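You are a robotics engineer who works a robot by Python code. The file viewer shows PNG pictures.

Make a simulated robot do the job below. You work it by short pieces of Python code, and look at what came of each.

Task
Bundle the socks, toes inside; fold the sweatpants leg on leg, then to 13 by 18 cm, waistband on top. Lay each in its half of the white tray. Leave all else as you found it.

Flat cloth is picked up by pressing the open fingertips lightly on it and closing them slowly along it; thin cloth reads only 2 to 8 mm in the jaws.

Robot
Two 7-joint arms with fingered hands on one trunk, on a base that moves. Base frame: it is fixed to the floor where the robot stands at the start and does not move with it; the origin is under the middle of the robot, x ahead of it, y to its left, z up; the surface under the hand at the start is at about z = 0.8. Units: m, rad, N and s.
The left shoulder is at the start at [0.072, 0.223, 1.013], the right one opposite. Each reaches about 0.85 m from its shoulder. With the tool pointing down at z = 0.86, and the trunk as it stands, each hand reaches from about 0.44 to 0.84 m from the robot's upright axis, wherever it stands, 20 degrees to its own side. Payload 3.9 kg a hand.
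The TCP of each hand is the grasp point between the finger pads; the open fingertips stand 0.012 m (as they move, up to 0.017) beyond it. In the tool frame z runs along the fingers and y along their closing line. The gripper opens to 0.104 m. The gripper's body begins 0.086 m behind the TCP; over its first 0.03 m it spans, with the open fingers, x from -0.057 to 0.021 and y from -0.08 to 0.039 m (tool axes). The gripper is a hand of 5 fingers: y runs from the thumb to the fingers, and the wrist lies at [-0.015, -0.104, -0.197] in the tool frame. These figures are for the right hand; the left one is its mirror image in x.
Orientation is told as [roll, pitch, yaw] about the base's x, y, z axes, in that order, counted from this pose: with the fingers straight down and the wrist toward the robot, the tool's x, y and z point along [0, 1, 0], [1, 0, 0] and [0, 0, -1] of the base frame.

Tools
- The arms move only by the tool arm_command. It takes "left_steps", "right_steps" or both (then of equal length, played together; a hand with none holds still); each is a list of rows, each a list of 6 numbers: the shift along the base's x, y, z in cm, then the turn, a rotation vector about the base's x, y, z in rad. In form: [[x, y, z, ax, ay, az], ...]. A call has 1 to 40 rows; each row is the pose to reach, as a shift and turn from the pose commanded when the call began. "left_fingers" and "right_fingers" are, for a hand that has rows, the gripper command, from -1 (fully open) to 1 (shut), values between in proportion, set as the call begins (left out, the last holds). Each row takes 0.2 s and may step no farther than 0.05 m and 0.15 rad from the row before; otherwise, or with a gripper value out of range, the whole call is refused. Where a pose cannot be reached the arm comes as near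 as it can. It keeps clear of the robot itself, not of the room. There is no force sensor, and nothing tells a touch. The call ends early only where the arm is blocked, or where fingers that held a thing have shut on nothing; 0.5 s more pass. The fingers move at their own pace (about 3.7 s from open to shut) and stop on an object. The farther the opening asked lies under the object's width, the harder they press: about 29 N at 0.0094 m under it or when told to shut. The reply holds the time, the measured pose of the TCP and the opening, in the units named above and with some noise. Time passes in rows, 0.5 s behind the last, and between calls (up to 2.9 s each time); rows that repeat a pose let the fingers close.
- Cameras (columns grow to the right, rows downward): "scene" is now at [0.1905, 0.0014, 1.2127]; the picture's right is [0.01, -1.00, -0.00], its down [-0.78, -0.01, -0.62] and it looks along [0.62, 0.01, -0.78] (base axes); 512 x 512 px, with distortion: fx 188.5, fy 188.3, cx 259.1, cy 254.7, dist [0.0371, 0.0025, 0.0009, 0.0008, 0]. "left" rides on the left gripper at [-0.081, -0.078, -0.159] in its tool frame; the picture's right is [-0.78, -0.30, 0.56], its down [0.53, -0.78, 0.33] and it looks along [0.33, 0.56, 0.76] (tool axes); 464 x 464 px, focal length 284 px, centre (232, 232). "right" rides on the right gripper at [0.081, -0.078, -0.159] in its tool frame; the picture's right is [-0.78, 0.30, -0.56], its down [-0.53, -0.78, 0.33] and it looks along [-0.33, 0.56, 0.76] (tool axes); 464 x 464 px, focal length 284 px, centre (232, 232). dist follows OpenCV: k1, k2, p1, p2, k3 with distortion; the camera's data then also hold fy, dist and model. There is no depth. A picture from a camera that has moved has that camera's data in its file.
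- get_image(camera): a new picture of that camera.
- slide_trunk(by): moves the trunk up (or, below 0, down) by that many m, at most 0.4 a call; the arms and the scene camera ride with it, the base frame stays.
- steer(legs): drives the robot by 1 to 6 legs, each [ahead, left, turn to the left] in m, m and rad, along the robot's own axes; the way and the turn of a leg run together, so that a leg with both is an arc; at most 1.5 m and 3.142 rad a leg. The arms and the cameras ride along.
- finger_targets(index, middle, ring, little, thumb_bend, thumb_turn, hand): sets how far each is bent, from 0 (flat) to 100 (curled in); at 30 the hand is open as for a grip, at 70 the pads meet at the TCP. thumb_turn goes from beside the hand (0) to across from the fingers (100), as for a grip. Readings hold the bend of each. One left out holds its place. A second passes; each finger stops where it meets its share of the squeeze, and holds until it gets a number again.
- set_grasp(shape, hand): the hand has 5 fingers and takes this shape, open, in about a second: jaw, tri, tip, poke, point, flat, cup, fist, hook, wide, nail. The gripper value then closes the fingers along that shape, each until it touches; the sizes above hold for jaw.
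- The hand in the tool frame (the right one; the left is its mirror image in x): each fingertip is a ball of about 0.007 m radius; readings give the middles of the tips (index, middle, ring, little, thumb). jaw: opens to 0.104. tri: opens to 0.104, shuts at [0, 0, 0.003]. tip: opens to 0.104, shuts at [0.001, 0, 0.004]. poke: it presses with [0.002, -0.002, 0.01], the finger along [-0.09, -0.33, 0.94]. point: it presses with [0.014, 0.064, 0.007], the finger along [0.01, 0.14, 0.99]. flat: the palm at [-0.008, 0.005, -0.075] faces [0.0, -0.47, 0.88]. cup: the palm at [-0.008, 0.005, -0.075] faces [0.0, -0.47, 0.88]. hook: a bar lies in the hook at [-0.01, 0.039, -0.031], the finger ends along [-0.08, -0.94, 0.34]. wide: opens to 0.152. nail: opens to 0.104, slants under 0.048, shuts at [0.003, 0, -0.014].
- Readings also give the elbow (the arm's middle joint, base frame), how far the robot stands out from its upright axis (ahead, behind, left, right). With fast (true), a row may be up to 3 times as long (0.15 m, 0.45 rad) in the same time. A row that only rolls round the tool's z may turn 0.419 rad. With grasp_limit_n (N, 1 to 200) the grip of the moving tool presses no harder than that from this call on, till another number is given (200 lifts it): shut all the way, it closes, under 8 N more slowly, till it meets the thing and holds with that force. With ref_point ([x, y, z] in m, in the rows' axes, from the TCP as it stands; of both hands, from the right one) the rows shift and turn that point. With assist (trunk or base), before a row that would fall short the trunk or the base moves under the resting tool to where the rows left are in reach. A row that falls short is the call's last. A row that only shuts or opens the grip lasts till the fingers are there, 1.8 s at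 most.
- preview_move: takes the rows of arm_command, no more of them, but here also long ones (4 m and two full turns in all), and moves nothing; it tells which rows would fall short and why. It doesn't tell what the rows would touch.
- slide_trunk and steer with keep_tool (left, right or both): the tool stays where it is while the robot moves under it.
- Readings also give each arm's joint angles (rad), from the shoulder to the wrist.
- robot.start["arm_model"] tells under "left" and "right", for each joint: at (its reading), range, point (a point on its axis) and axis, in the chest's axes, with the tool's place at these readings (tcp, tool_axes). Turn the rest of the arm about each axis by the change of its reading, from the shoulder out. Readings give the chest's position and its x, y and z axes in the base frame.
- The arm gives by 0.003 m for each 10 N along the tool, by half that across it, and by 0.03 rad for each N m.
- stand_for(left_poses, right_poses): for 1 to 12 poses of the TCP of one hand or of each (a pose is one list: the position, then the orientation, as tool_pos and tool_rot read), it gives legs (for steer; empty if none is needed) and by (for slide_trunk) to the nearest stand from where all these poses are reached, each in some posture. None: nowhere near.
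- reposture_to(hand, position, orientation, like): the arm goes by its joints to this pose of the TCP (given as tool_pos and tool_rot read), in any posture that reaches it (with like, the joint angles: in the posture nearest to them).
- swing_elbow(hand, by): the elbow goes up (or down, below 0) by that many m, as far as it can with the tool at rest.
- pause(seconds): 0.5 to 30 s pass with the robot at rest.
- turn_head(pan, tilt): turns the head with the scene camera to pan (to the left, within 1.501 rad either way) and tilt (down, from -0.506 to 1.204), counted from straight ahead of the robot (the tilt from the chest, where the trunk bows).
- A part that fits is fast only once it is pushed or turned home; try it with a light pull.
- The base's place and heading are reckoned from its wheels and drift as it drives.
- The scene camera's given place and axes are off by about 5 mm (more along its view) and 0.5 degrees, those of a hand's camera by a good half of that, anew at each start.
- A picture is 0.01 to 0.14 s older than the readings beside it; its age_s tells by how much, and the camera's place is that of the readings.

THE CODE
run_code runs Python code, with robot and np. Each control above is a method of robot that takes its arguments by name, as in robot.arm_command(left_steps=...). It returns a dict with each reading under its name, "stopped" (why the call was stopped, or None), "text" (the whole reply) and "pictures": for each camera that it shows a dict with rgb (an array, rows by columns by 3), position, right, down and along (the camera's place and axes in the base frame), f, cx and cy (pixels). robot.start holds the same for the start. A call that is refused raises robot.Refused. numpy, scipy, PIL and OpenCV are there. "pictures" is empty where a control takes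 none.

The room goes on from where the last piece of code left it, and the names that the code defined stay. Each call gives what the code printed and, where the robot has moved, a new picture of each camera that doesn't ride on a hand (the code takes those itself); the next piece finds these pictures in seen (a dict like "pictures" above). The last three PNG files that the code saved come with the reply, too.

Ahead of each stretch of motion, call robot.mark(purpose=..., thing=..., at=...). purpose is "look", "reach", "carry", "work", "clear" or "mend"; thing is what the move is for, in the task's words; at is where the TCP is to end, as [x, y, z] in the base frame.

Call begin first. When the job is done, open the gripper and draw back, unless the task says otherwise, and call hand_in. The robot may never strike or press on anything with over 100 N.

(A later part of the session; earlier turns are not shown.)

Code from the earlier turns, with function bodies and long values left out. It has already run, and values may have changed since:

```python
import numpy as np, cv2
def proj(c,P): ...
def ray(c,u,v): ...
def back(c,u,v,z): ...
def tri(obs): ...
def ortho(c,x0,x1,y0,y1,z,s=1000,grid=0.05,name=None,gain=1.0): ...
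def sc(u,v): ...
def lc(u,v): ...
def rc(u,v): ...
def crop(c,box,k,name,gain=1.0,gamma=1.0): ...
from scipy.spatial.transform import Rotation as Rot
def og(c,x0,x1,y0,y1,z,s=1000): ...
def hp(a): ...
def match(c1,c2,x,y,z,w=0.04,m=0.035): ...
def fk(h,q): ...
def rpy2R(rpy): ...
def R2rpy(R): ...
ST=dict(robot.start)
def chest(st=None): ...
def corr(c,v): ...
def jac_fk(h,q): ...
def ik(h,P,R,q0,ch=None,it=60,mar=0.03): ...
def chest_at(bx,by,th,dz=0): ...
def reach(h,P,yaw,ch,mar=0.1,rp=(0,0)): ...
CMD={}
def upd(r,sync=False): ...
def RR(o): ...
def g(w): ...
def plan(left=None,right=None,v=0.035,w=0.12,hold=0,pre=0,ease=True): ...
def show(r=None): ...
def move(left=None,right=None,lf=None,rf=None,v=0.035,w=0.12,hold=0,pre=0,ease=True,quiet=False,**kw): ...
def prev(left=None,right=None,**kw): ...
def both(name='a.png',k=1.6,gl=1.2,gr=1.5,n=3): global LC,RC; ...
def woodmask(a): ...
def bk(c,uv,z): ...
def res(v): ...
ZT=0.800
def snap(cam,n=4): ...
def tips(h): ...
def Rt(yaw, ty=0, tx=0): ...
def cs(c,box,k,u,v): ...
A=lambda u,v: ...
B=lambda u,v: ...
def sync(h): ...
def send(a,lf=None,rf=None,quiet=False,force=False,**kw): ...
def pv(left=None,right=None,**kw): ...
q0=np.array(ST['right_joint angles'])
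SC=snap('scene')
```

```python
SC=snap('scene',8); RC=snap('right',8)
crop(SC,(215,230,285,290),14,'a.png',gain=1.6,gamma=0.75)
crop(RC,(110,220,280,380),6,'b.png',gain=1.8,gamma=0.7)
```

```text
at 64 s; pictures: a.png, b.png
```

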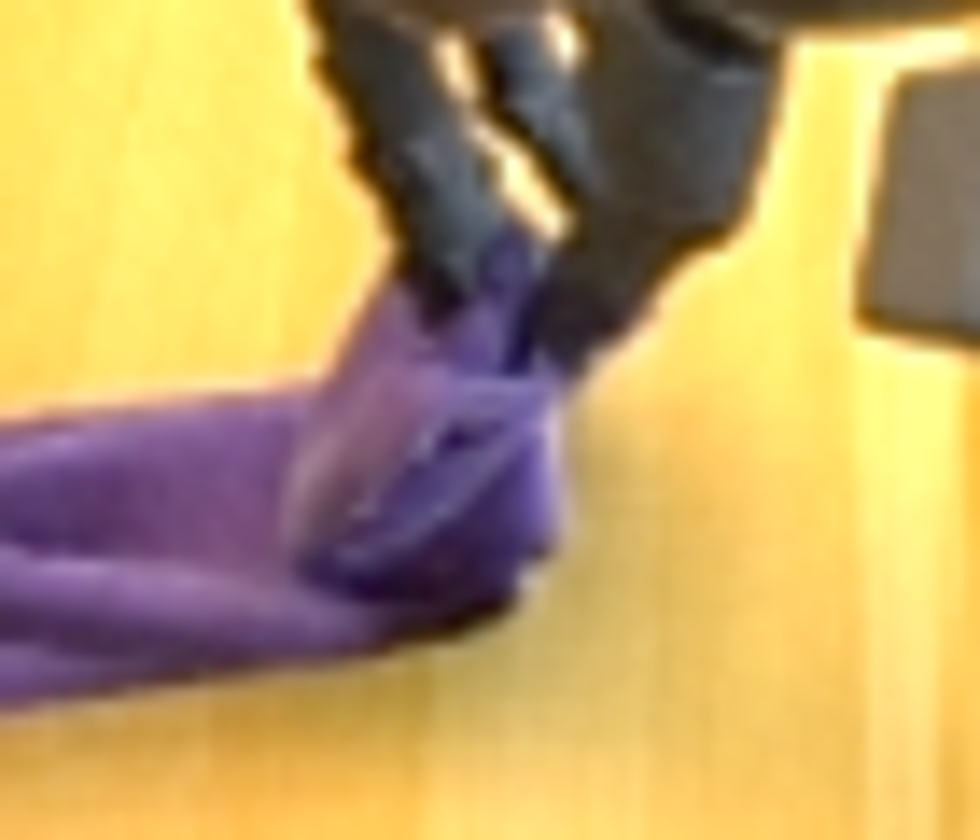

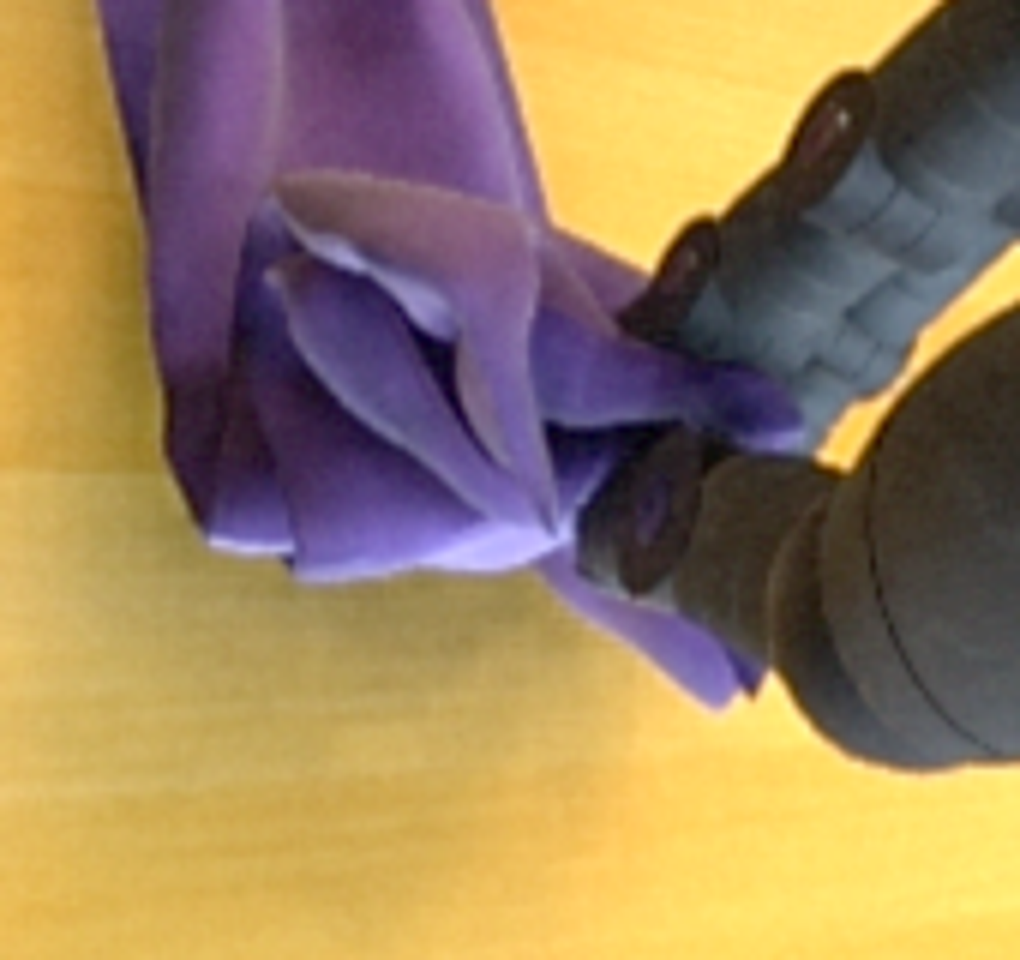

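```python
def Rb(ax,deg,R): return Rot.from_euler(ax,deg,degrees=True).as_matrix()@R
Rc=CMD['right'][1]
for yw in (48,42):
  for th in (50,60,70):
    Rc=Rt(yw,0,-8)
    W=[([0.54,-0.12,0.866],Rb('x',-0.42*th,Rc),0.012),([0.547,-0.102,0.854],Rb('x',-0.83*th,Rc),0.012),([0.548,-0.094,0.836],Rb('x',-th,Rc),0.012)]
    print(yw,th,end=' '); pv(right=W)
```

```text
48 50 9 rows: every row is in reach
48 60 10 rows: every row is in reach
48 70 12 rows: every row is in reach
42 50 9 rows: every row is in reach
42 60 10 rows: every row is in reach
42 70 12 rows: every row is in reach
at 69 s; pictures: scene
```

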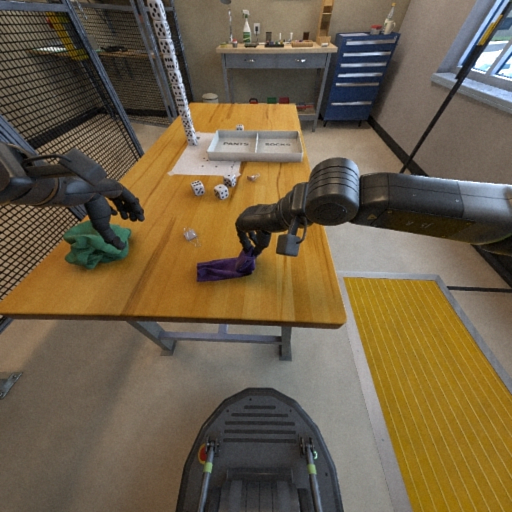

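```python
def body(h,P,R):
    sx=1 if h=='right' else -1
    pts={'wrist':[-0.015,-0.104,-0.197],'cam':[0.081,-0.078,-0.159],'knI':[0.024,0.045,-0.07],'knL':[-0.058,0.04,-0.07],'pipI':[0.018,0.05,-0.035],'pipL':[-0.052,0.045,-0.04],'thb':[0.01,-0.068,-0.08],'ring':[-0.028,0.005,0.0],'little':[-0.043,0.005,-0.012]}
    return {k:np.round(np.array(P)+R@(np.array(v)*[sx,1,1]),3).tolist() for k,v in pts.items()}
th=66; Rc=Rt(48,0,-8)
W=[([0.54,-0.12,0.866],Rb('x',-0.42*th,Rc),0.012),([0.547,-0.102,0.854],Rb('x',-0.83*th,Rc),0.012),([0.548,-0.094,0.838],Rb('x',-th,Rc),0.012)]
print(body('right',W[-1][0],W[-1][1]))
robot.mark(purpose='work',thing='socks',at=W[-1][0])
r=move(right=W)
both(gl=1.1,gr=1.5)
SC=snap('scene'); crop(SC,(170,220,300,310),8,'b.png',gain=1.3)
```

```text
{'wrist': [0.472, 0.027, 1.009], 'cam': [0.421, 0.032, 0.916], 'knI': [0.553, -0.008, 0.83], 'knL': [0.611, -0.032, 0.884], 'pipI': [0.564, -0.038, 0.814], 'pipL': [0.613, -0.054, 0.862], 'thb': [0.488, -0.051, 0.914], 'ring': [0.572, -0.099, 0.852], 'little': [0.582, -0.093, 0.867]}
left [0.5986 0.1104 0.9314] [ -0.3   0.1 -14.7] w 0.0646 err [-1.4  0.4  1.4] q [ 1.86  1.19 -1.2   2.19  1.3  -1.54  0.97]
right [ 0.548  -0.0946  0.8381] [-51.1  37.8  32.4] w 0.0 err [ 0.  -0.6  0.1] q [ 2.02 -0.2  -1.78  1.53 -1.91  1.73 -2.83]
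clock 72.4 stopped None base [0.0732, -0.0281, -0.264] chest [0.1045, -0.0352, 1.0199]
at 78 s; pictures: scene, a.png, b.png
```

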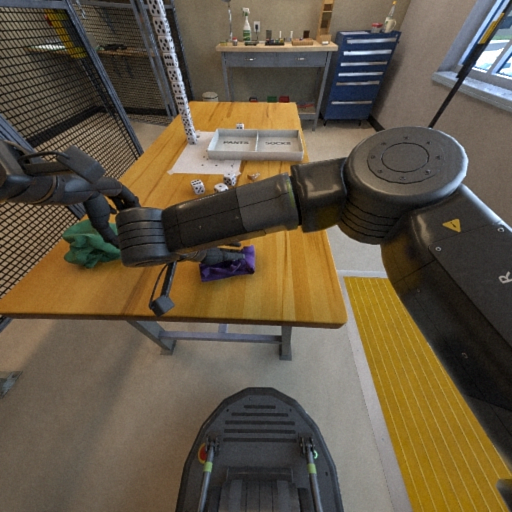

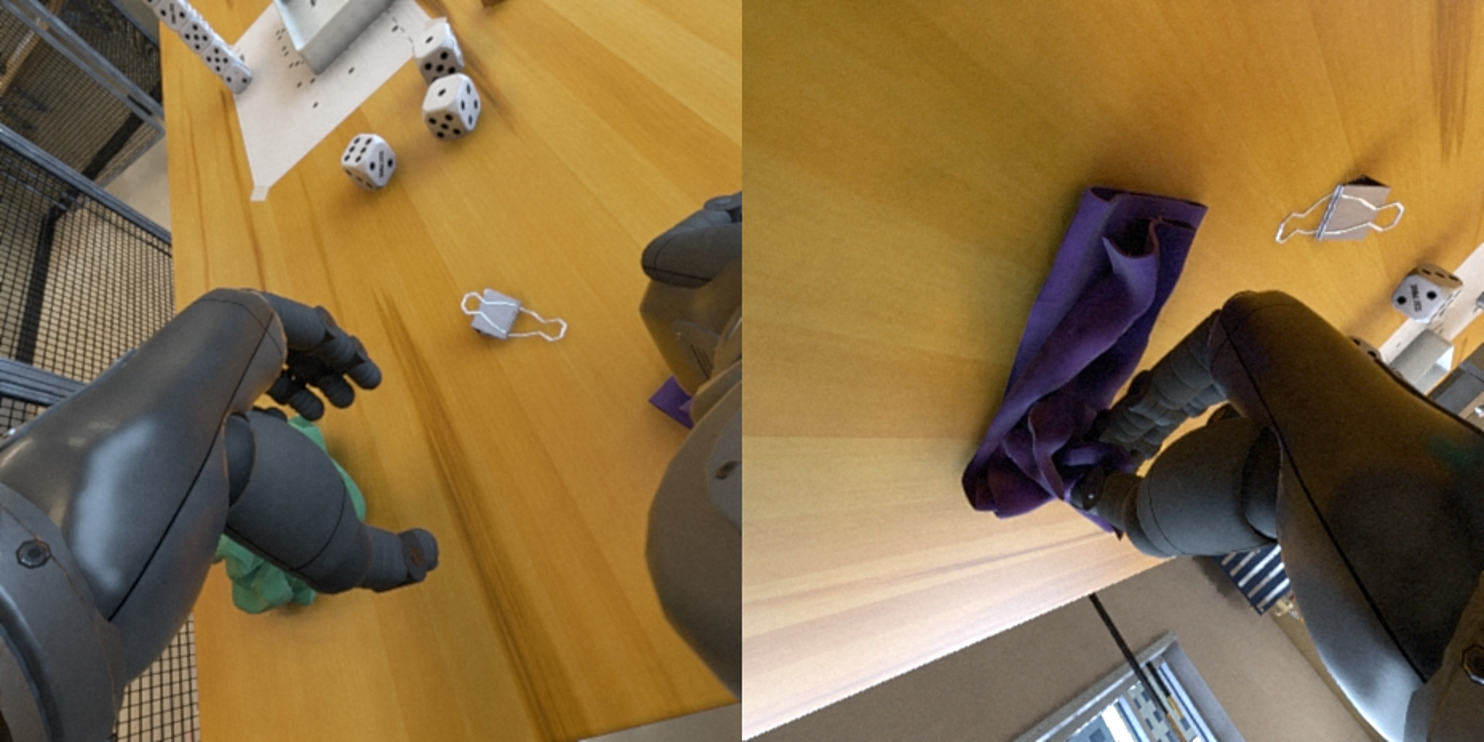

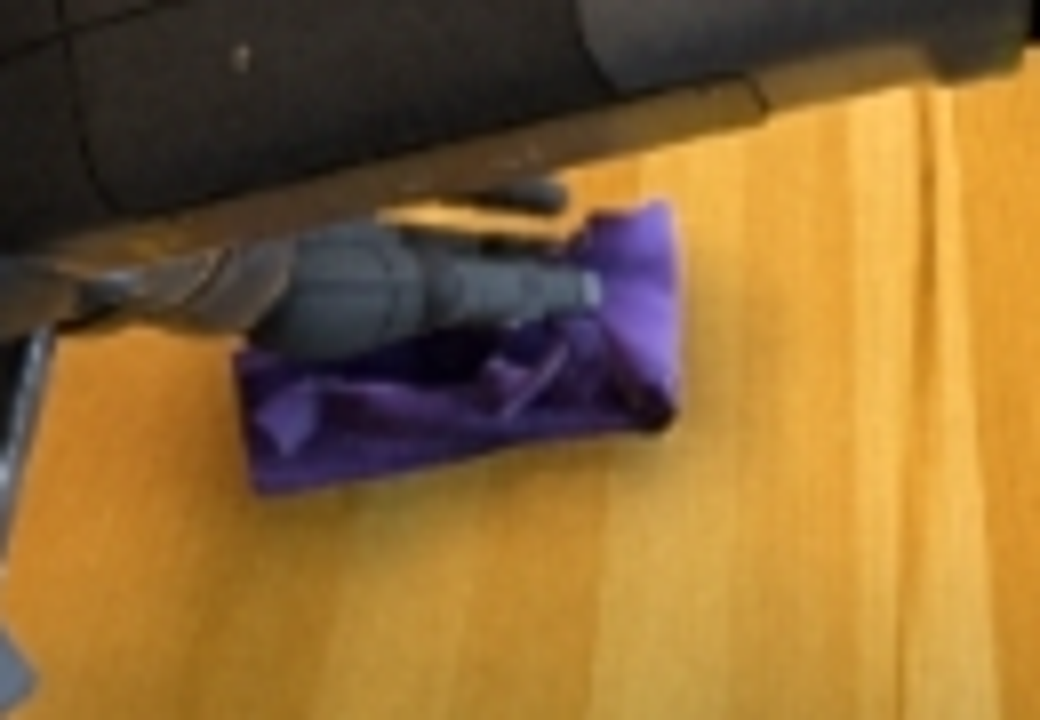

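```python
Pc,Rc=CMD['right']; print(np.round(Rc,2))
P1=Pc-0.008*Rc[:,1]+[0,0.004,0]
W=[(P1,Rc,0.0022),(P1-0.035*Rc[:,2]+[0,0,0.004],Rc,0.010),([0.535,-0.075,0.91],Rb('x',-35,Rt(44,0,-8)),0.02),([0.52,-0.17,0.94],Rt(35,0,0),0.03)]
robot.mark(purpose='clear',thing='socks',at=W[-1][0])
r=move(right=W,rf=0.028)
both(gl=1.1,gr=1.5)
SC=snap('scene'); crop(SC,(170,220,300,310),8,'b.png',gain=1.3)
```

```text
[[-0.74  0.66  0.09]
 [ 0.27  0.43 -0.86]
 [-0.61 -0.62 -0.5 ]]
left [0.5987 0.1107 0.931 ] [ -0.3   0.1 -14.7] w 0.0646 err [-1.3  0.7  1. ] q [ 1.85  1.2  -1.21  2.19  1.3  -1.54  0.96]
right [ 0.5203 -0.1704  0.9395] [ 0.1  0.  35.1] w 0.0312 err [ 0.3 -0.4 -0.5] q [ 1.84  0.59 -1.21  1.97 -1.7   1.35 -2.61]
clock 83.6 stopped None base [0.0732, -0.0281, -0.264] chest [0.1037, -0.0363, 1.0209]
at 84 s; pictures: scene, a.png, b.png
```

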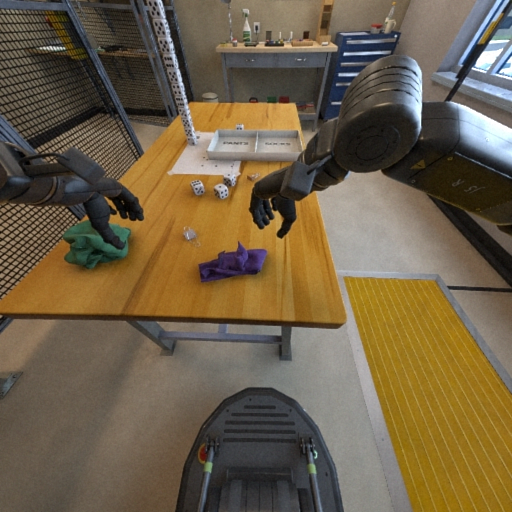

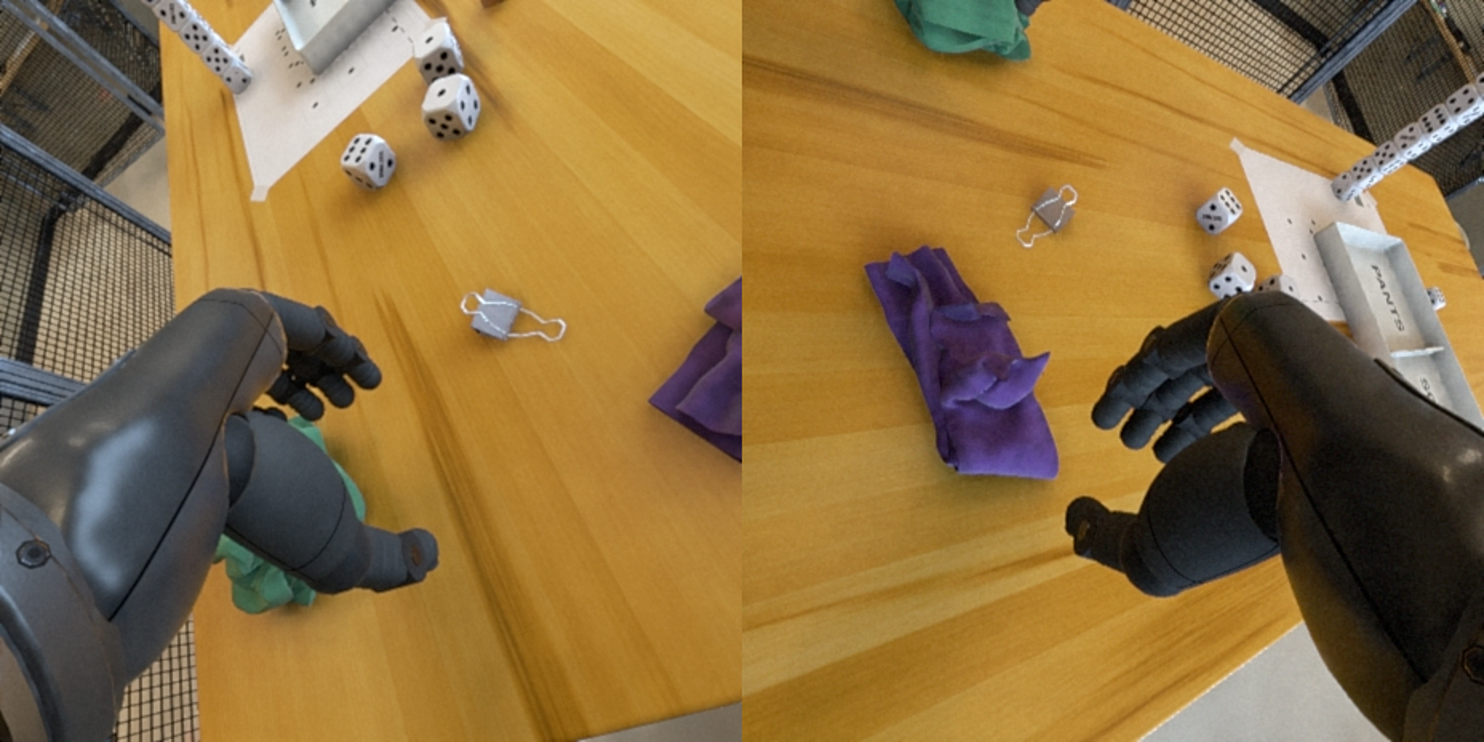

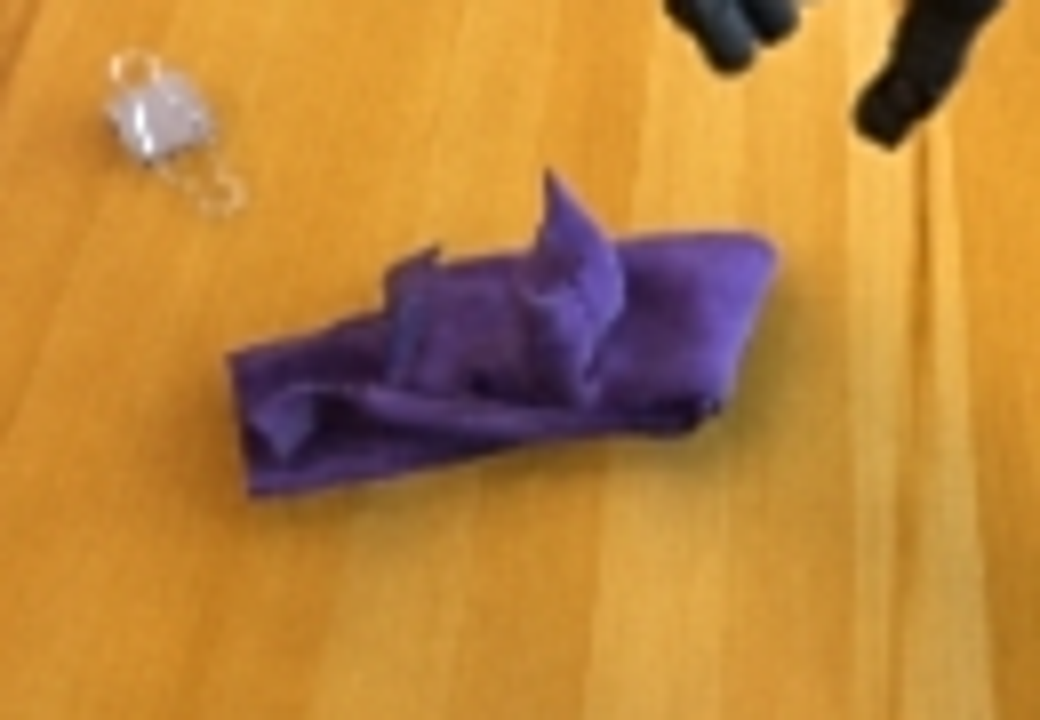

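```python
SC=snap('scene',8); RC=snap('right',8)
crop(SC,(190,230,280,290),12,'a.png',gain=1.5,gamma=0.8)
crop(RC,(60,140,220,310),6,'b.png',gain=1.7,gamma=0.75)
ortho(RC,0.46,0.64,-0.22,0.06,ZT+0.012,s=3500,name='c.png',gain=1.6,grid=0.02)
```

```text
at 84 s; pictures: a.png, b.png, c.png
```

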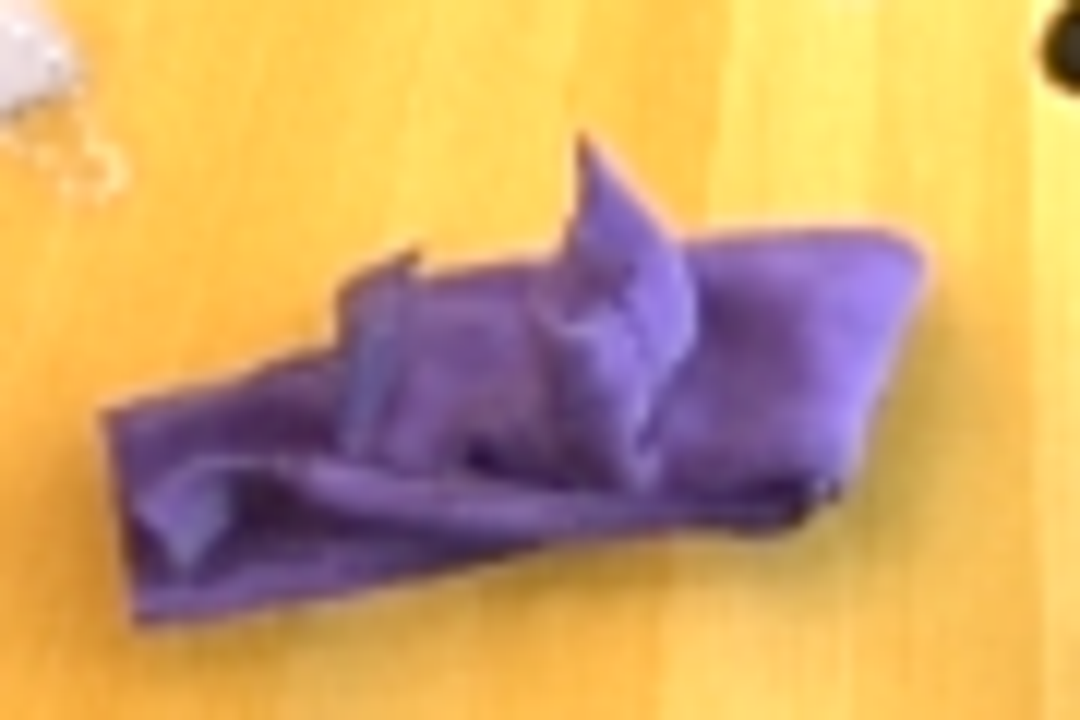

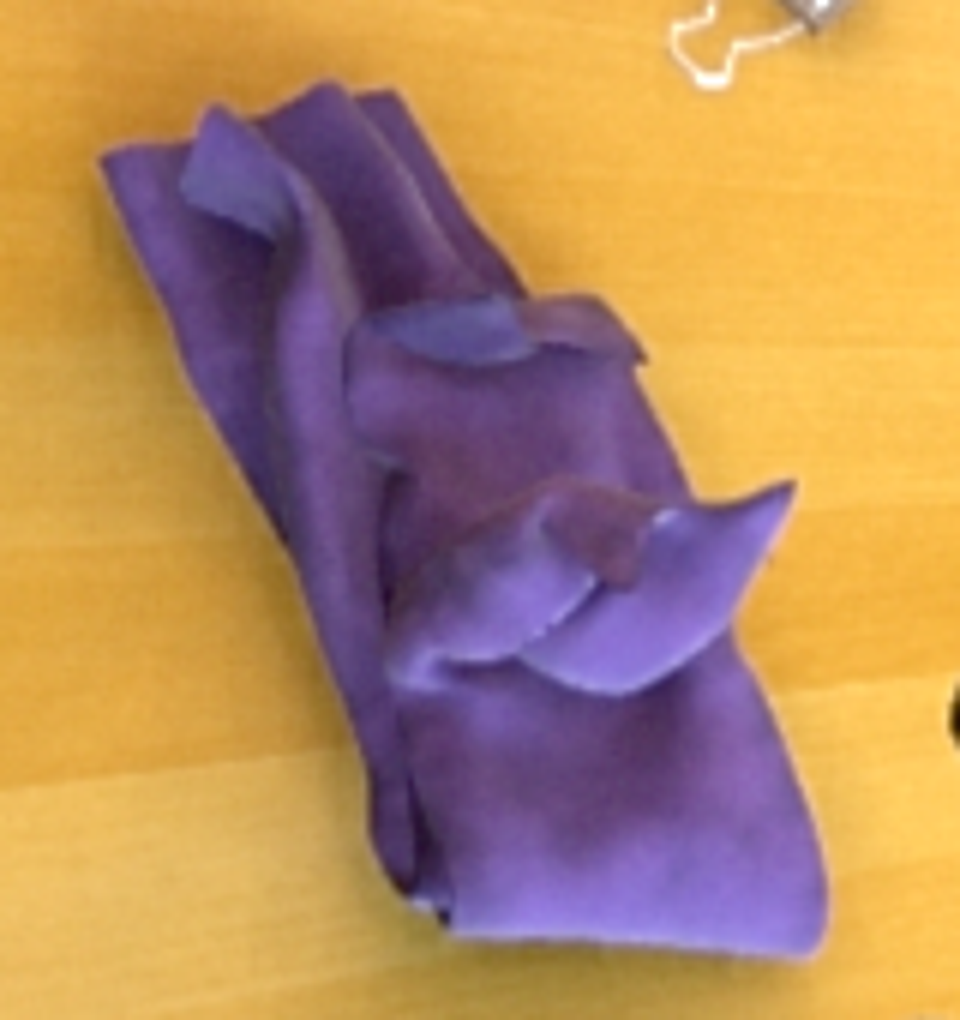

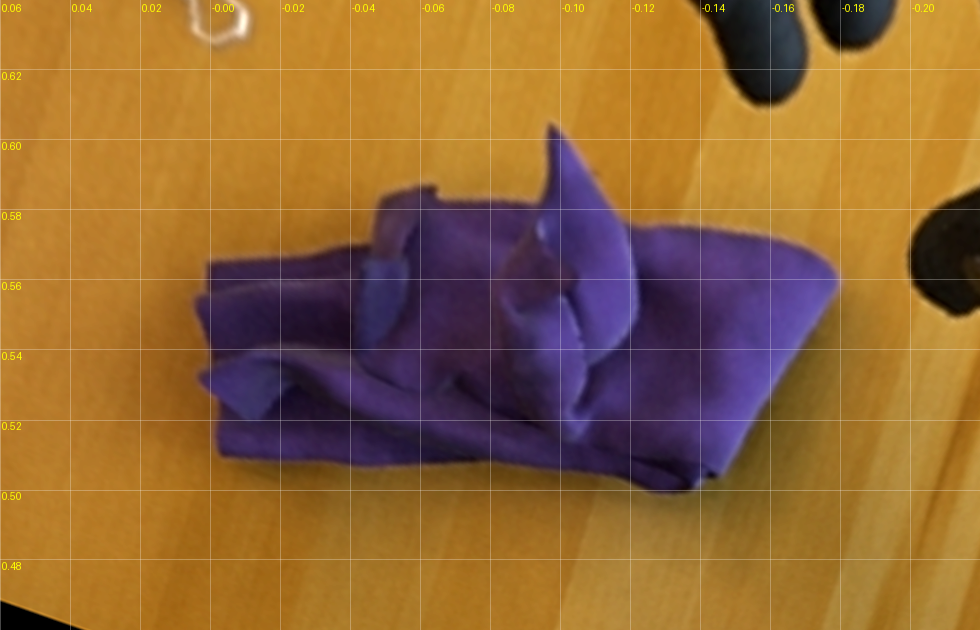

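```python
sync('left'); sync('right')
Pg=np.array([0.5294,-0.151,0.8245]); Rg=Rt(-115,0,30)
Lw=[([0.575,0.02,0.935],Rt(-45,0,8)),([0.535,-0.13,0.905],Rt(-103,0,27)),(Pg+[-0.003,-0.006,0.028],Rg),(Pg,Rg,0.012)]
Rw=[([0.50,-0.29,0.96],15),([0.46,-0.41,0.98],-15),([0.455,-0.42,0.98],-15),([0.455,-0.42,0.98],-15)]
flip=[([0.5355,-0.138,0.816],Rg,0.0023),([0.537,-0.125,0.85],Rt(-112,0,12),0.012),([0.538,-0.075,0.875],Rt(-100,0,-20),0.014),([0.536,-0.025,0.843],Rt(-90,0,-45),0.014)]
pv(Lw,Rw,w=0.135)
pv(Lw+[(p,R) for p,R,_ in flip],Rw+[Rw[-1]]*4,w=0.14,v=0.045)
print(body('left',Pg,Rg)); print(body('left',*flip[-1][:2]))
```

```text
19 rows: every row is in reach
36 rows: every row is in reach
{'wrist': [0.539, -0.165, 1.047], 'cam': [0.451, -0.128, 1.001], 'knI': [0.476, -0.208, 0.863], 'knL': [0.553, -0.239, 0.865], 'pipI': [0.487, -0.198, 0.83], 'pipL': [0.552, -0.226, 0.837], 'thb': [0.528, -0.13, 0.928], 'ring': [0.553, -0.167, 0.822], 'little': [0.564, -0.179, 0.832]}
{'wrist': [0.551, 0.188, 0.909], 'cam': [0.455, 0.143, 0.9], 'knI': [0.512, -0.007, 0.924], 'knL': [0.594, -0.004, 0.921], 'pipI': [0.518, -0.036, 0.903], 'pipL': [0.588, -0.029, 0.903], 'thb': [0.526, 0.08, 0.851], 'ring': [0.564, -0.029, 0.847], 'little': [0.579, -0.02, 0.855]}
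at 84 s; pictures: scene
```

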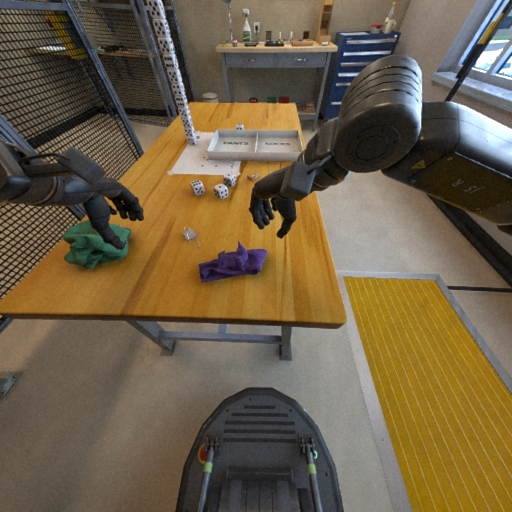

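```python
robot.mark(purpose='reach',thing='socks',at=Pg.tolist())
r=move(Lw,Rw,lf=0.042,w=0.135)
print(np.round(tips('left'),3))
both(gl=1.2,gr=1.3)
SC=snap('scene'); crop(SC,(170,220,300,310),8,'b.png',gain=1.3)
```

```text
left [ 0.5292 -0.1513  0.8246] [-1.000e-01  2.980e+01 -1.153e+02] w 0.0427 err [-0.2 -0.3  0.1] q [ 1.76  0.22 -1.42  1.56  1.59 -1.6  -0.42]
right [ 0.4543 -0.4193  0.9807] [  0.2   0.1 -15. ] w 0.0312 err [-0.7  0.7  0.7] q [ 1.92  1.16 -1.12  2.12 -1.75  1.65 -2.24]
clock 88.6 stopped None base [0.0732, -0.0281, -0.264] chest [0.103, -0.0387, 1.0216]
[[ 0.514 -0.168  0.807]
 [ 0.529 -0.176  0.807]
 [ 0.543 -0.186  0.81 ]
 [ 0.555 -0.199  0.82 ]
 [ 0.541 -0.128  0.836]]
at 89 s; pictures: scene, a.png, b.png
```

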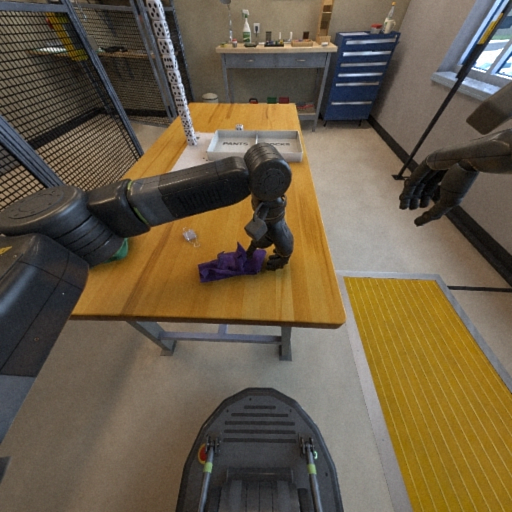

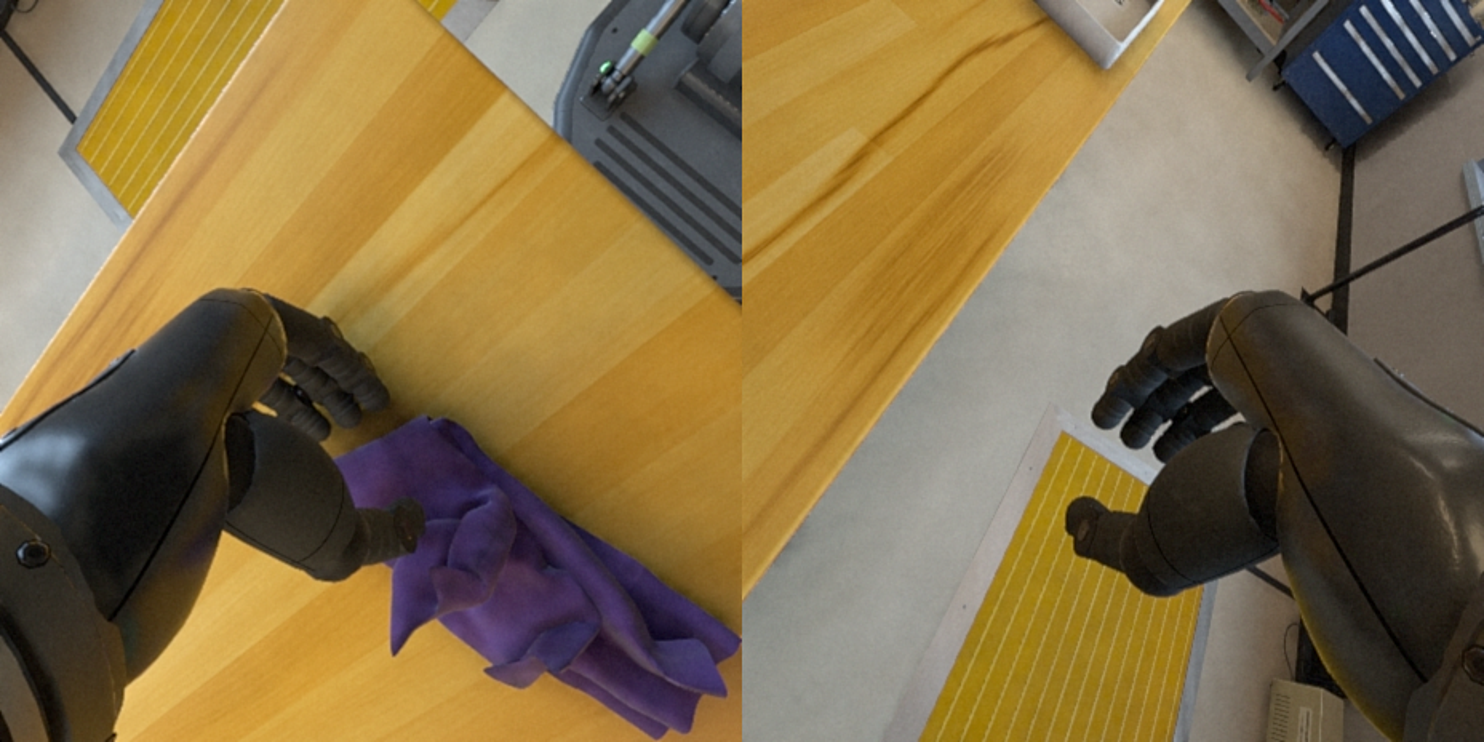

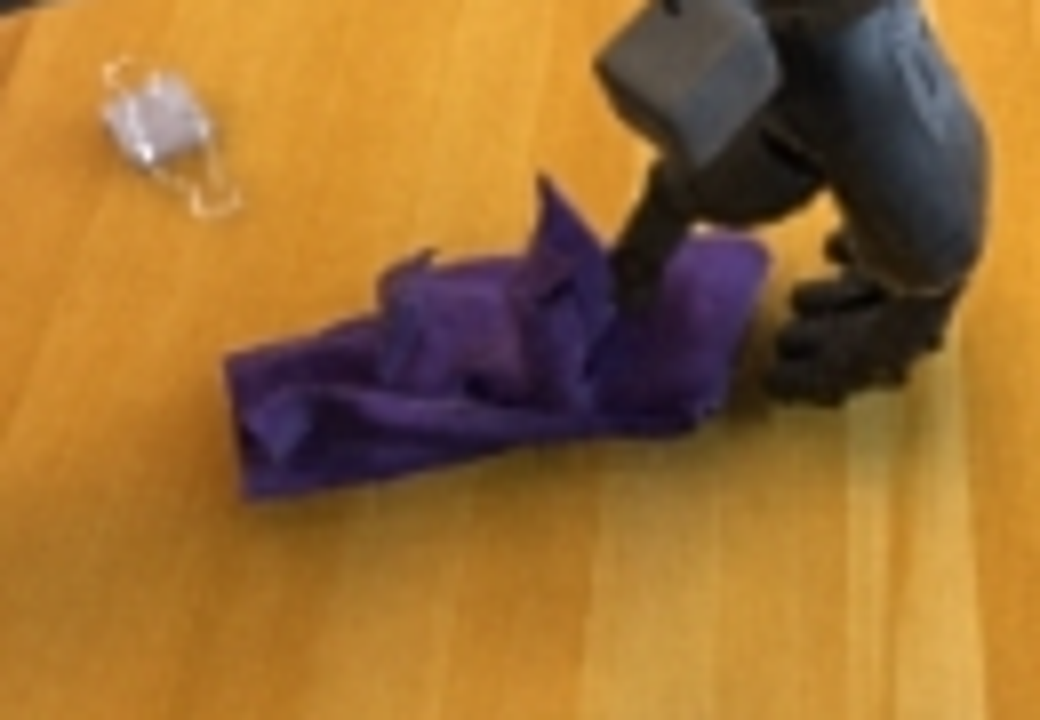

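```python
robot.mark(purpose='work',thing='socks',at=[0.536,-0.025,0.843])
r=move(left=[([0.5345,-0.140,0.8155],Rg,0.0019),([0.5345,-0.140,0.8156],Rg,0.00005)]+flip[1:3],lf=0,ease=False,w=0.11)
print(ST['left_fingertips'])
both(gl=1.2,gr=1.3)
SC=snap('scene'); crop(SC,(170,220,300,310),8,'b.png',gain=1.3)
```

```text
left [ 0.5376 -0.076   0.8753] [   0.4  -20.1 -100.2] w 0.0 err [-0.4 -1.   0.3] q [ 1.36  0.87 -0.97  1.93  1.91 -1.04 -0.6 ]
right [ 0.4545 -0.419   0.9808] [  0.2   0.2 -15. ] w 0.0312 err [-0.5  1.   0.8] q [ 1.92  1.16 -1.12  2.11 -1.75  1.65 -2.24]
clock 93.5 stopped None base [0.0732, -0.0281, -0.264] chest [0.103, -0.0377, 1.0216]
[[-0.0072, 0.0047, 0.0047], [0.0101, 0.0037, 0.0058], [0.0275, -0.0011, 0.0006], [0.0429, 0.002, -0.0125], [-0.0009, -0.0089, 0.0033]]
at 97 s; pictures: scene, a.png, b.png
```

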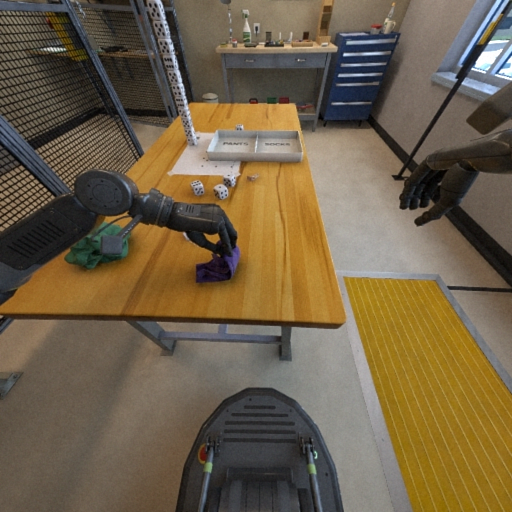

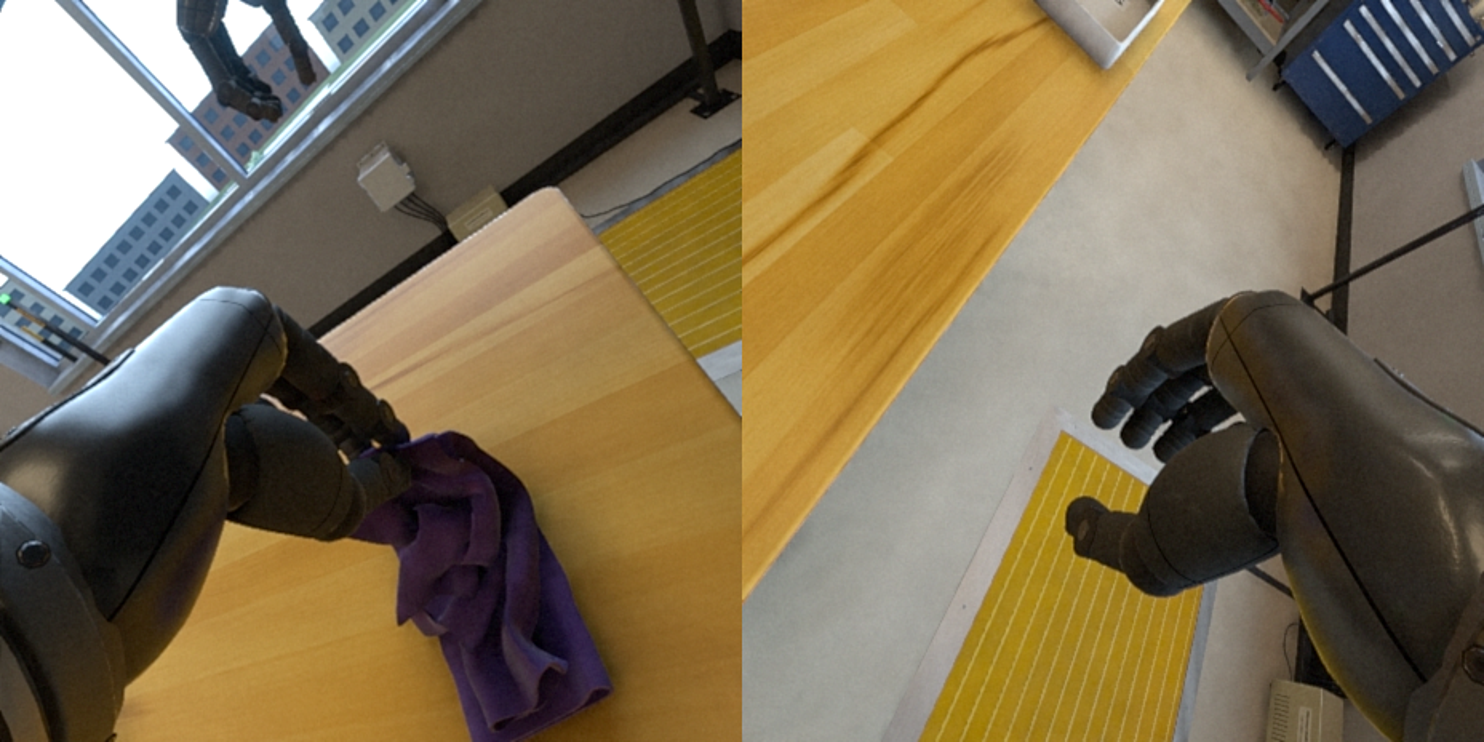

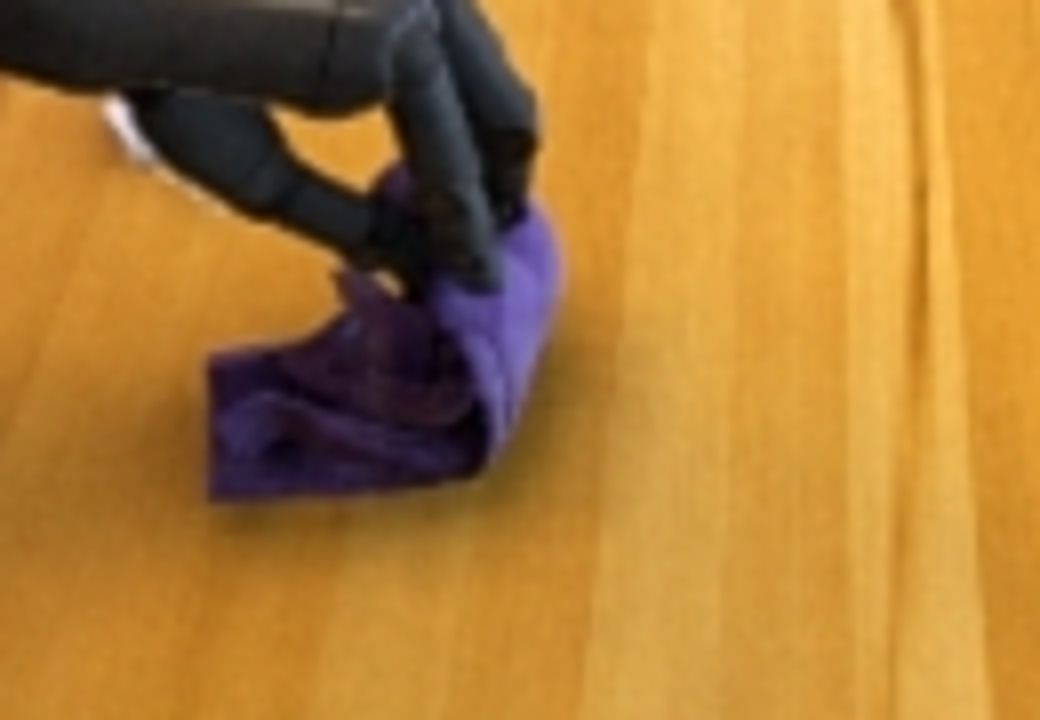

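```python
r=move(left=[([0.541,-0.04,0.865],Rt(-95,0,-36),0.012),([0.542,-0.008,0.836],Rt(-92,0,-45),0.012)],w=0.1)
both(gl=1.3,gr=1.3)
SC=snap('scene'); crop(SC,(170,220,300,310),8,'b.png',gain=1.3)
```

```text
left [ 0.5414 -0.0081  0.8365] [  0.6 -45.1 -92.1] w 0.0 err [-0.6 -0.1  0.5] q [ 0.7   1.11 -0.61  1.96  2.44 -0.76 -1.3 ]
right [ 0.4545 -0.4185  0.9809] [  0.2   0.2 -15.1] w 0.0312 err [-0.5  1.5  0.9] q [ 1.94  1.17 -1.14  2.11 -1.75  1.64 -2.24]
clock 98.7 stopped None base [0.0732, -0.0281, -0.264] chest [0.1023, -0.0369, 1.0218]
at 99 s; pictures: scene, a.png, b.png
```

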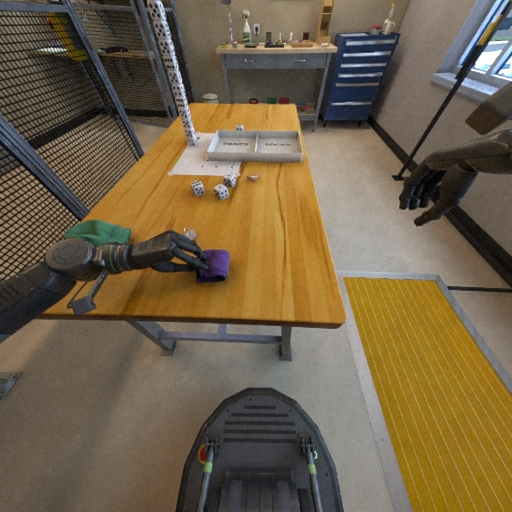

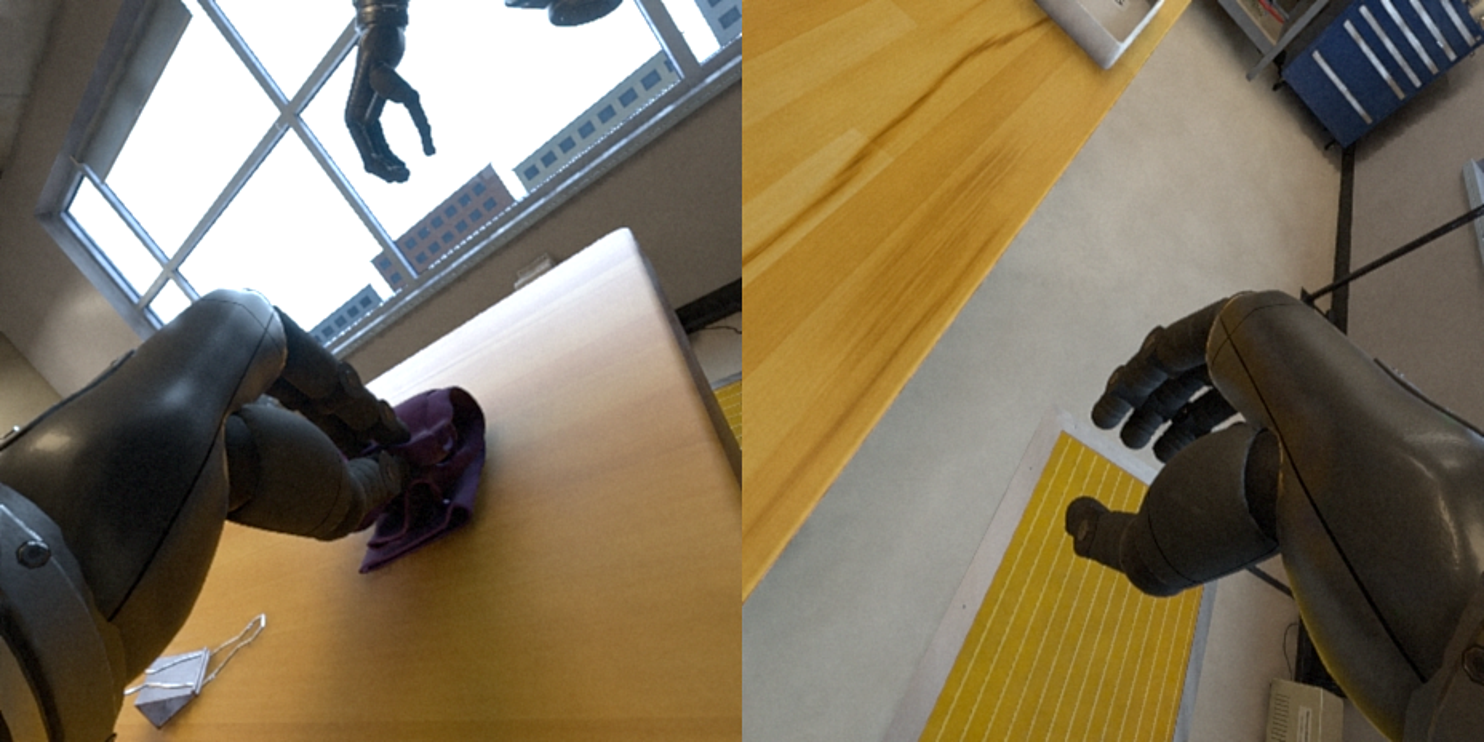

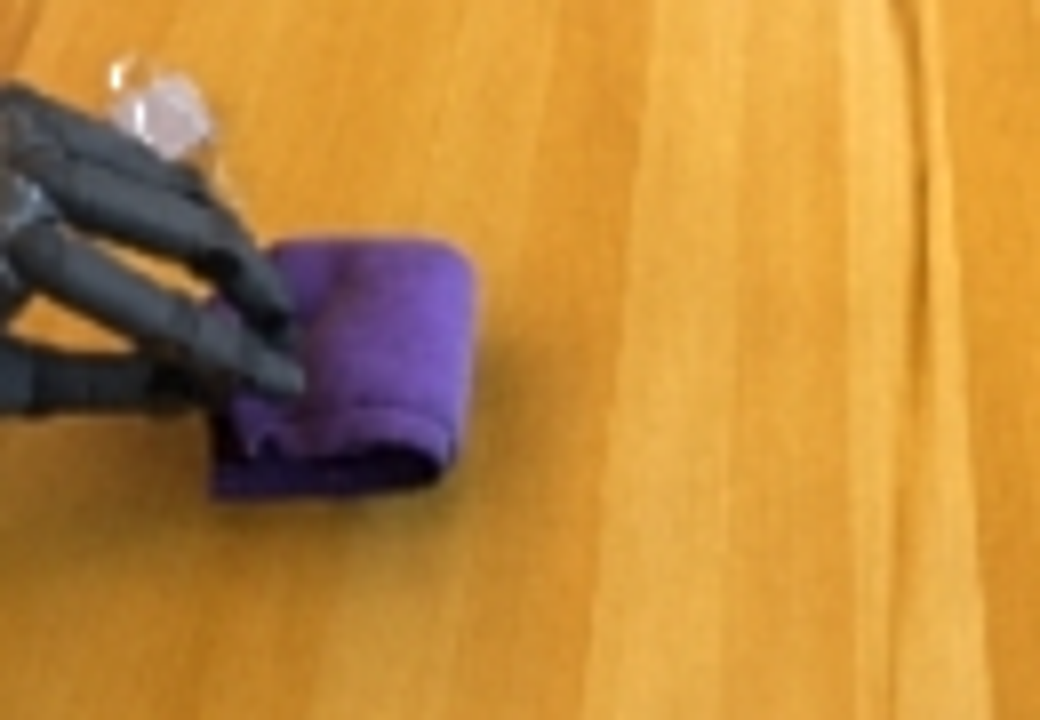

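```python
Pc,Rc=CMD['left']
P1=Pc+0.007*Rc[:,1]+[0,0.006,0]
W=[(P1,Rc,0.002),(P1+[0,0.035,0.002],Rc,0.010),([0.54,0.06,0.885],Rt(-88,0,-28),0.02),([0.53,0.03,0.95],Rt(-50,0,-5),0.03)]
robot.mark(purpose='clear',thing='socks',at=W[-1][0])
r=move(left=W,lf=0.026)
both(gl=1.3,gr=1.3)
SC=snap('scene'); crop(SC,(170,220,300,310),8,'b.png',gain=1.3)
```

```text
left [0.5294 0.0293 0.95  ] [  0.1  -5.1 -50.3] w 0.0274 err [-0.6 -0.7  0. ] q [ 1.52  1.04 -0.74  2.3   1.46 -1.49  0.56]
right [ 0.4546 -0.4189  0.9807] [  0.2   0.2 -15. ] w 0.0312 err [-0.4  1.1  0.7] q [ 1.94  1.17 -1.14  2.11 -1.75  1.64 -2.24]
clock 102.6 stopped None base [0.0732, -0.0281, -0.264] chest [0.1027, -0.0375, 1.0214]
at 103 s; pictures: scene, a.png, b.png
```

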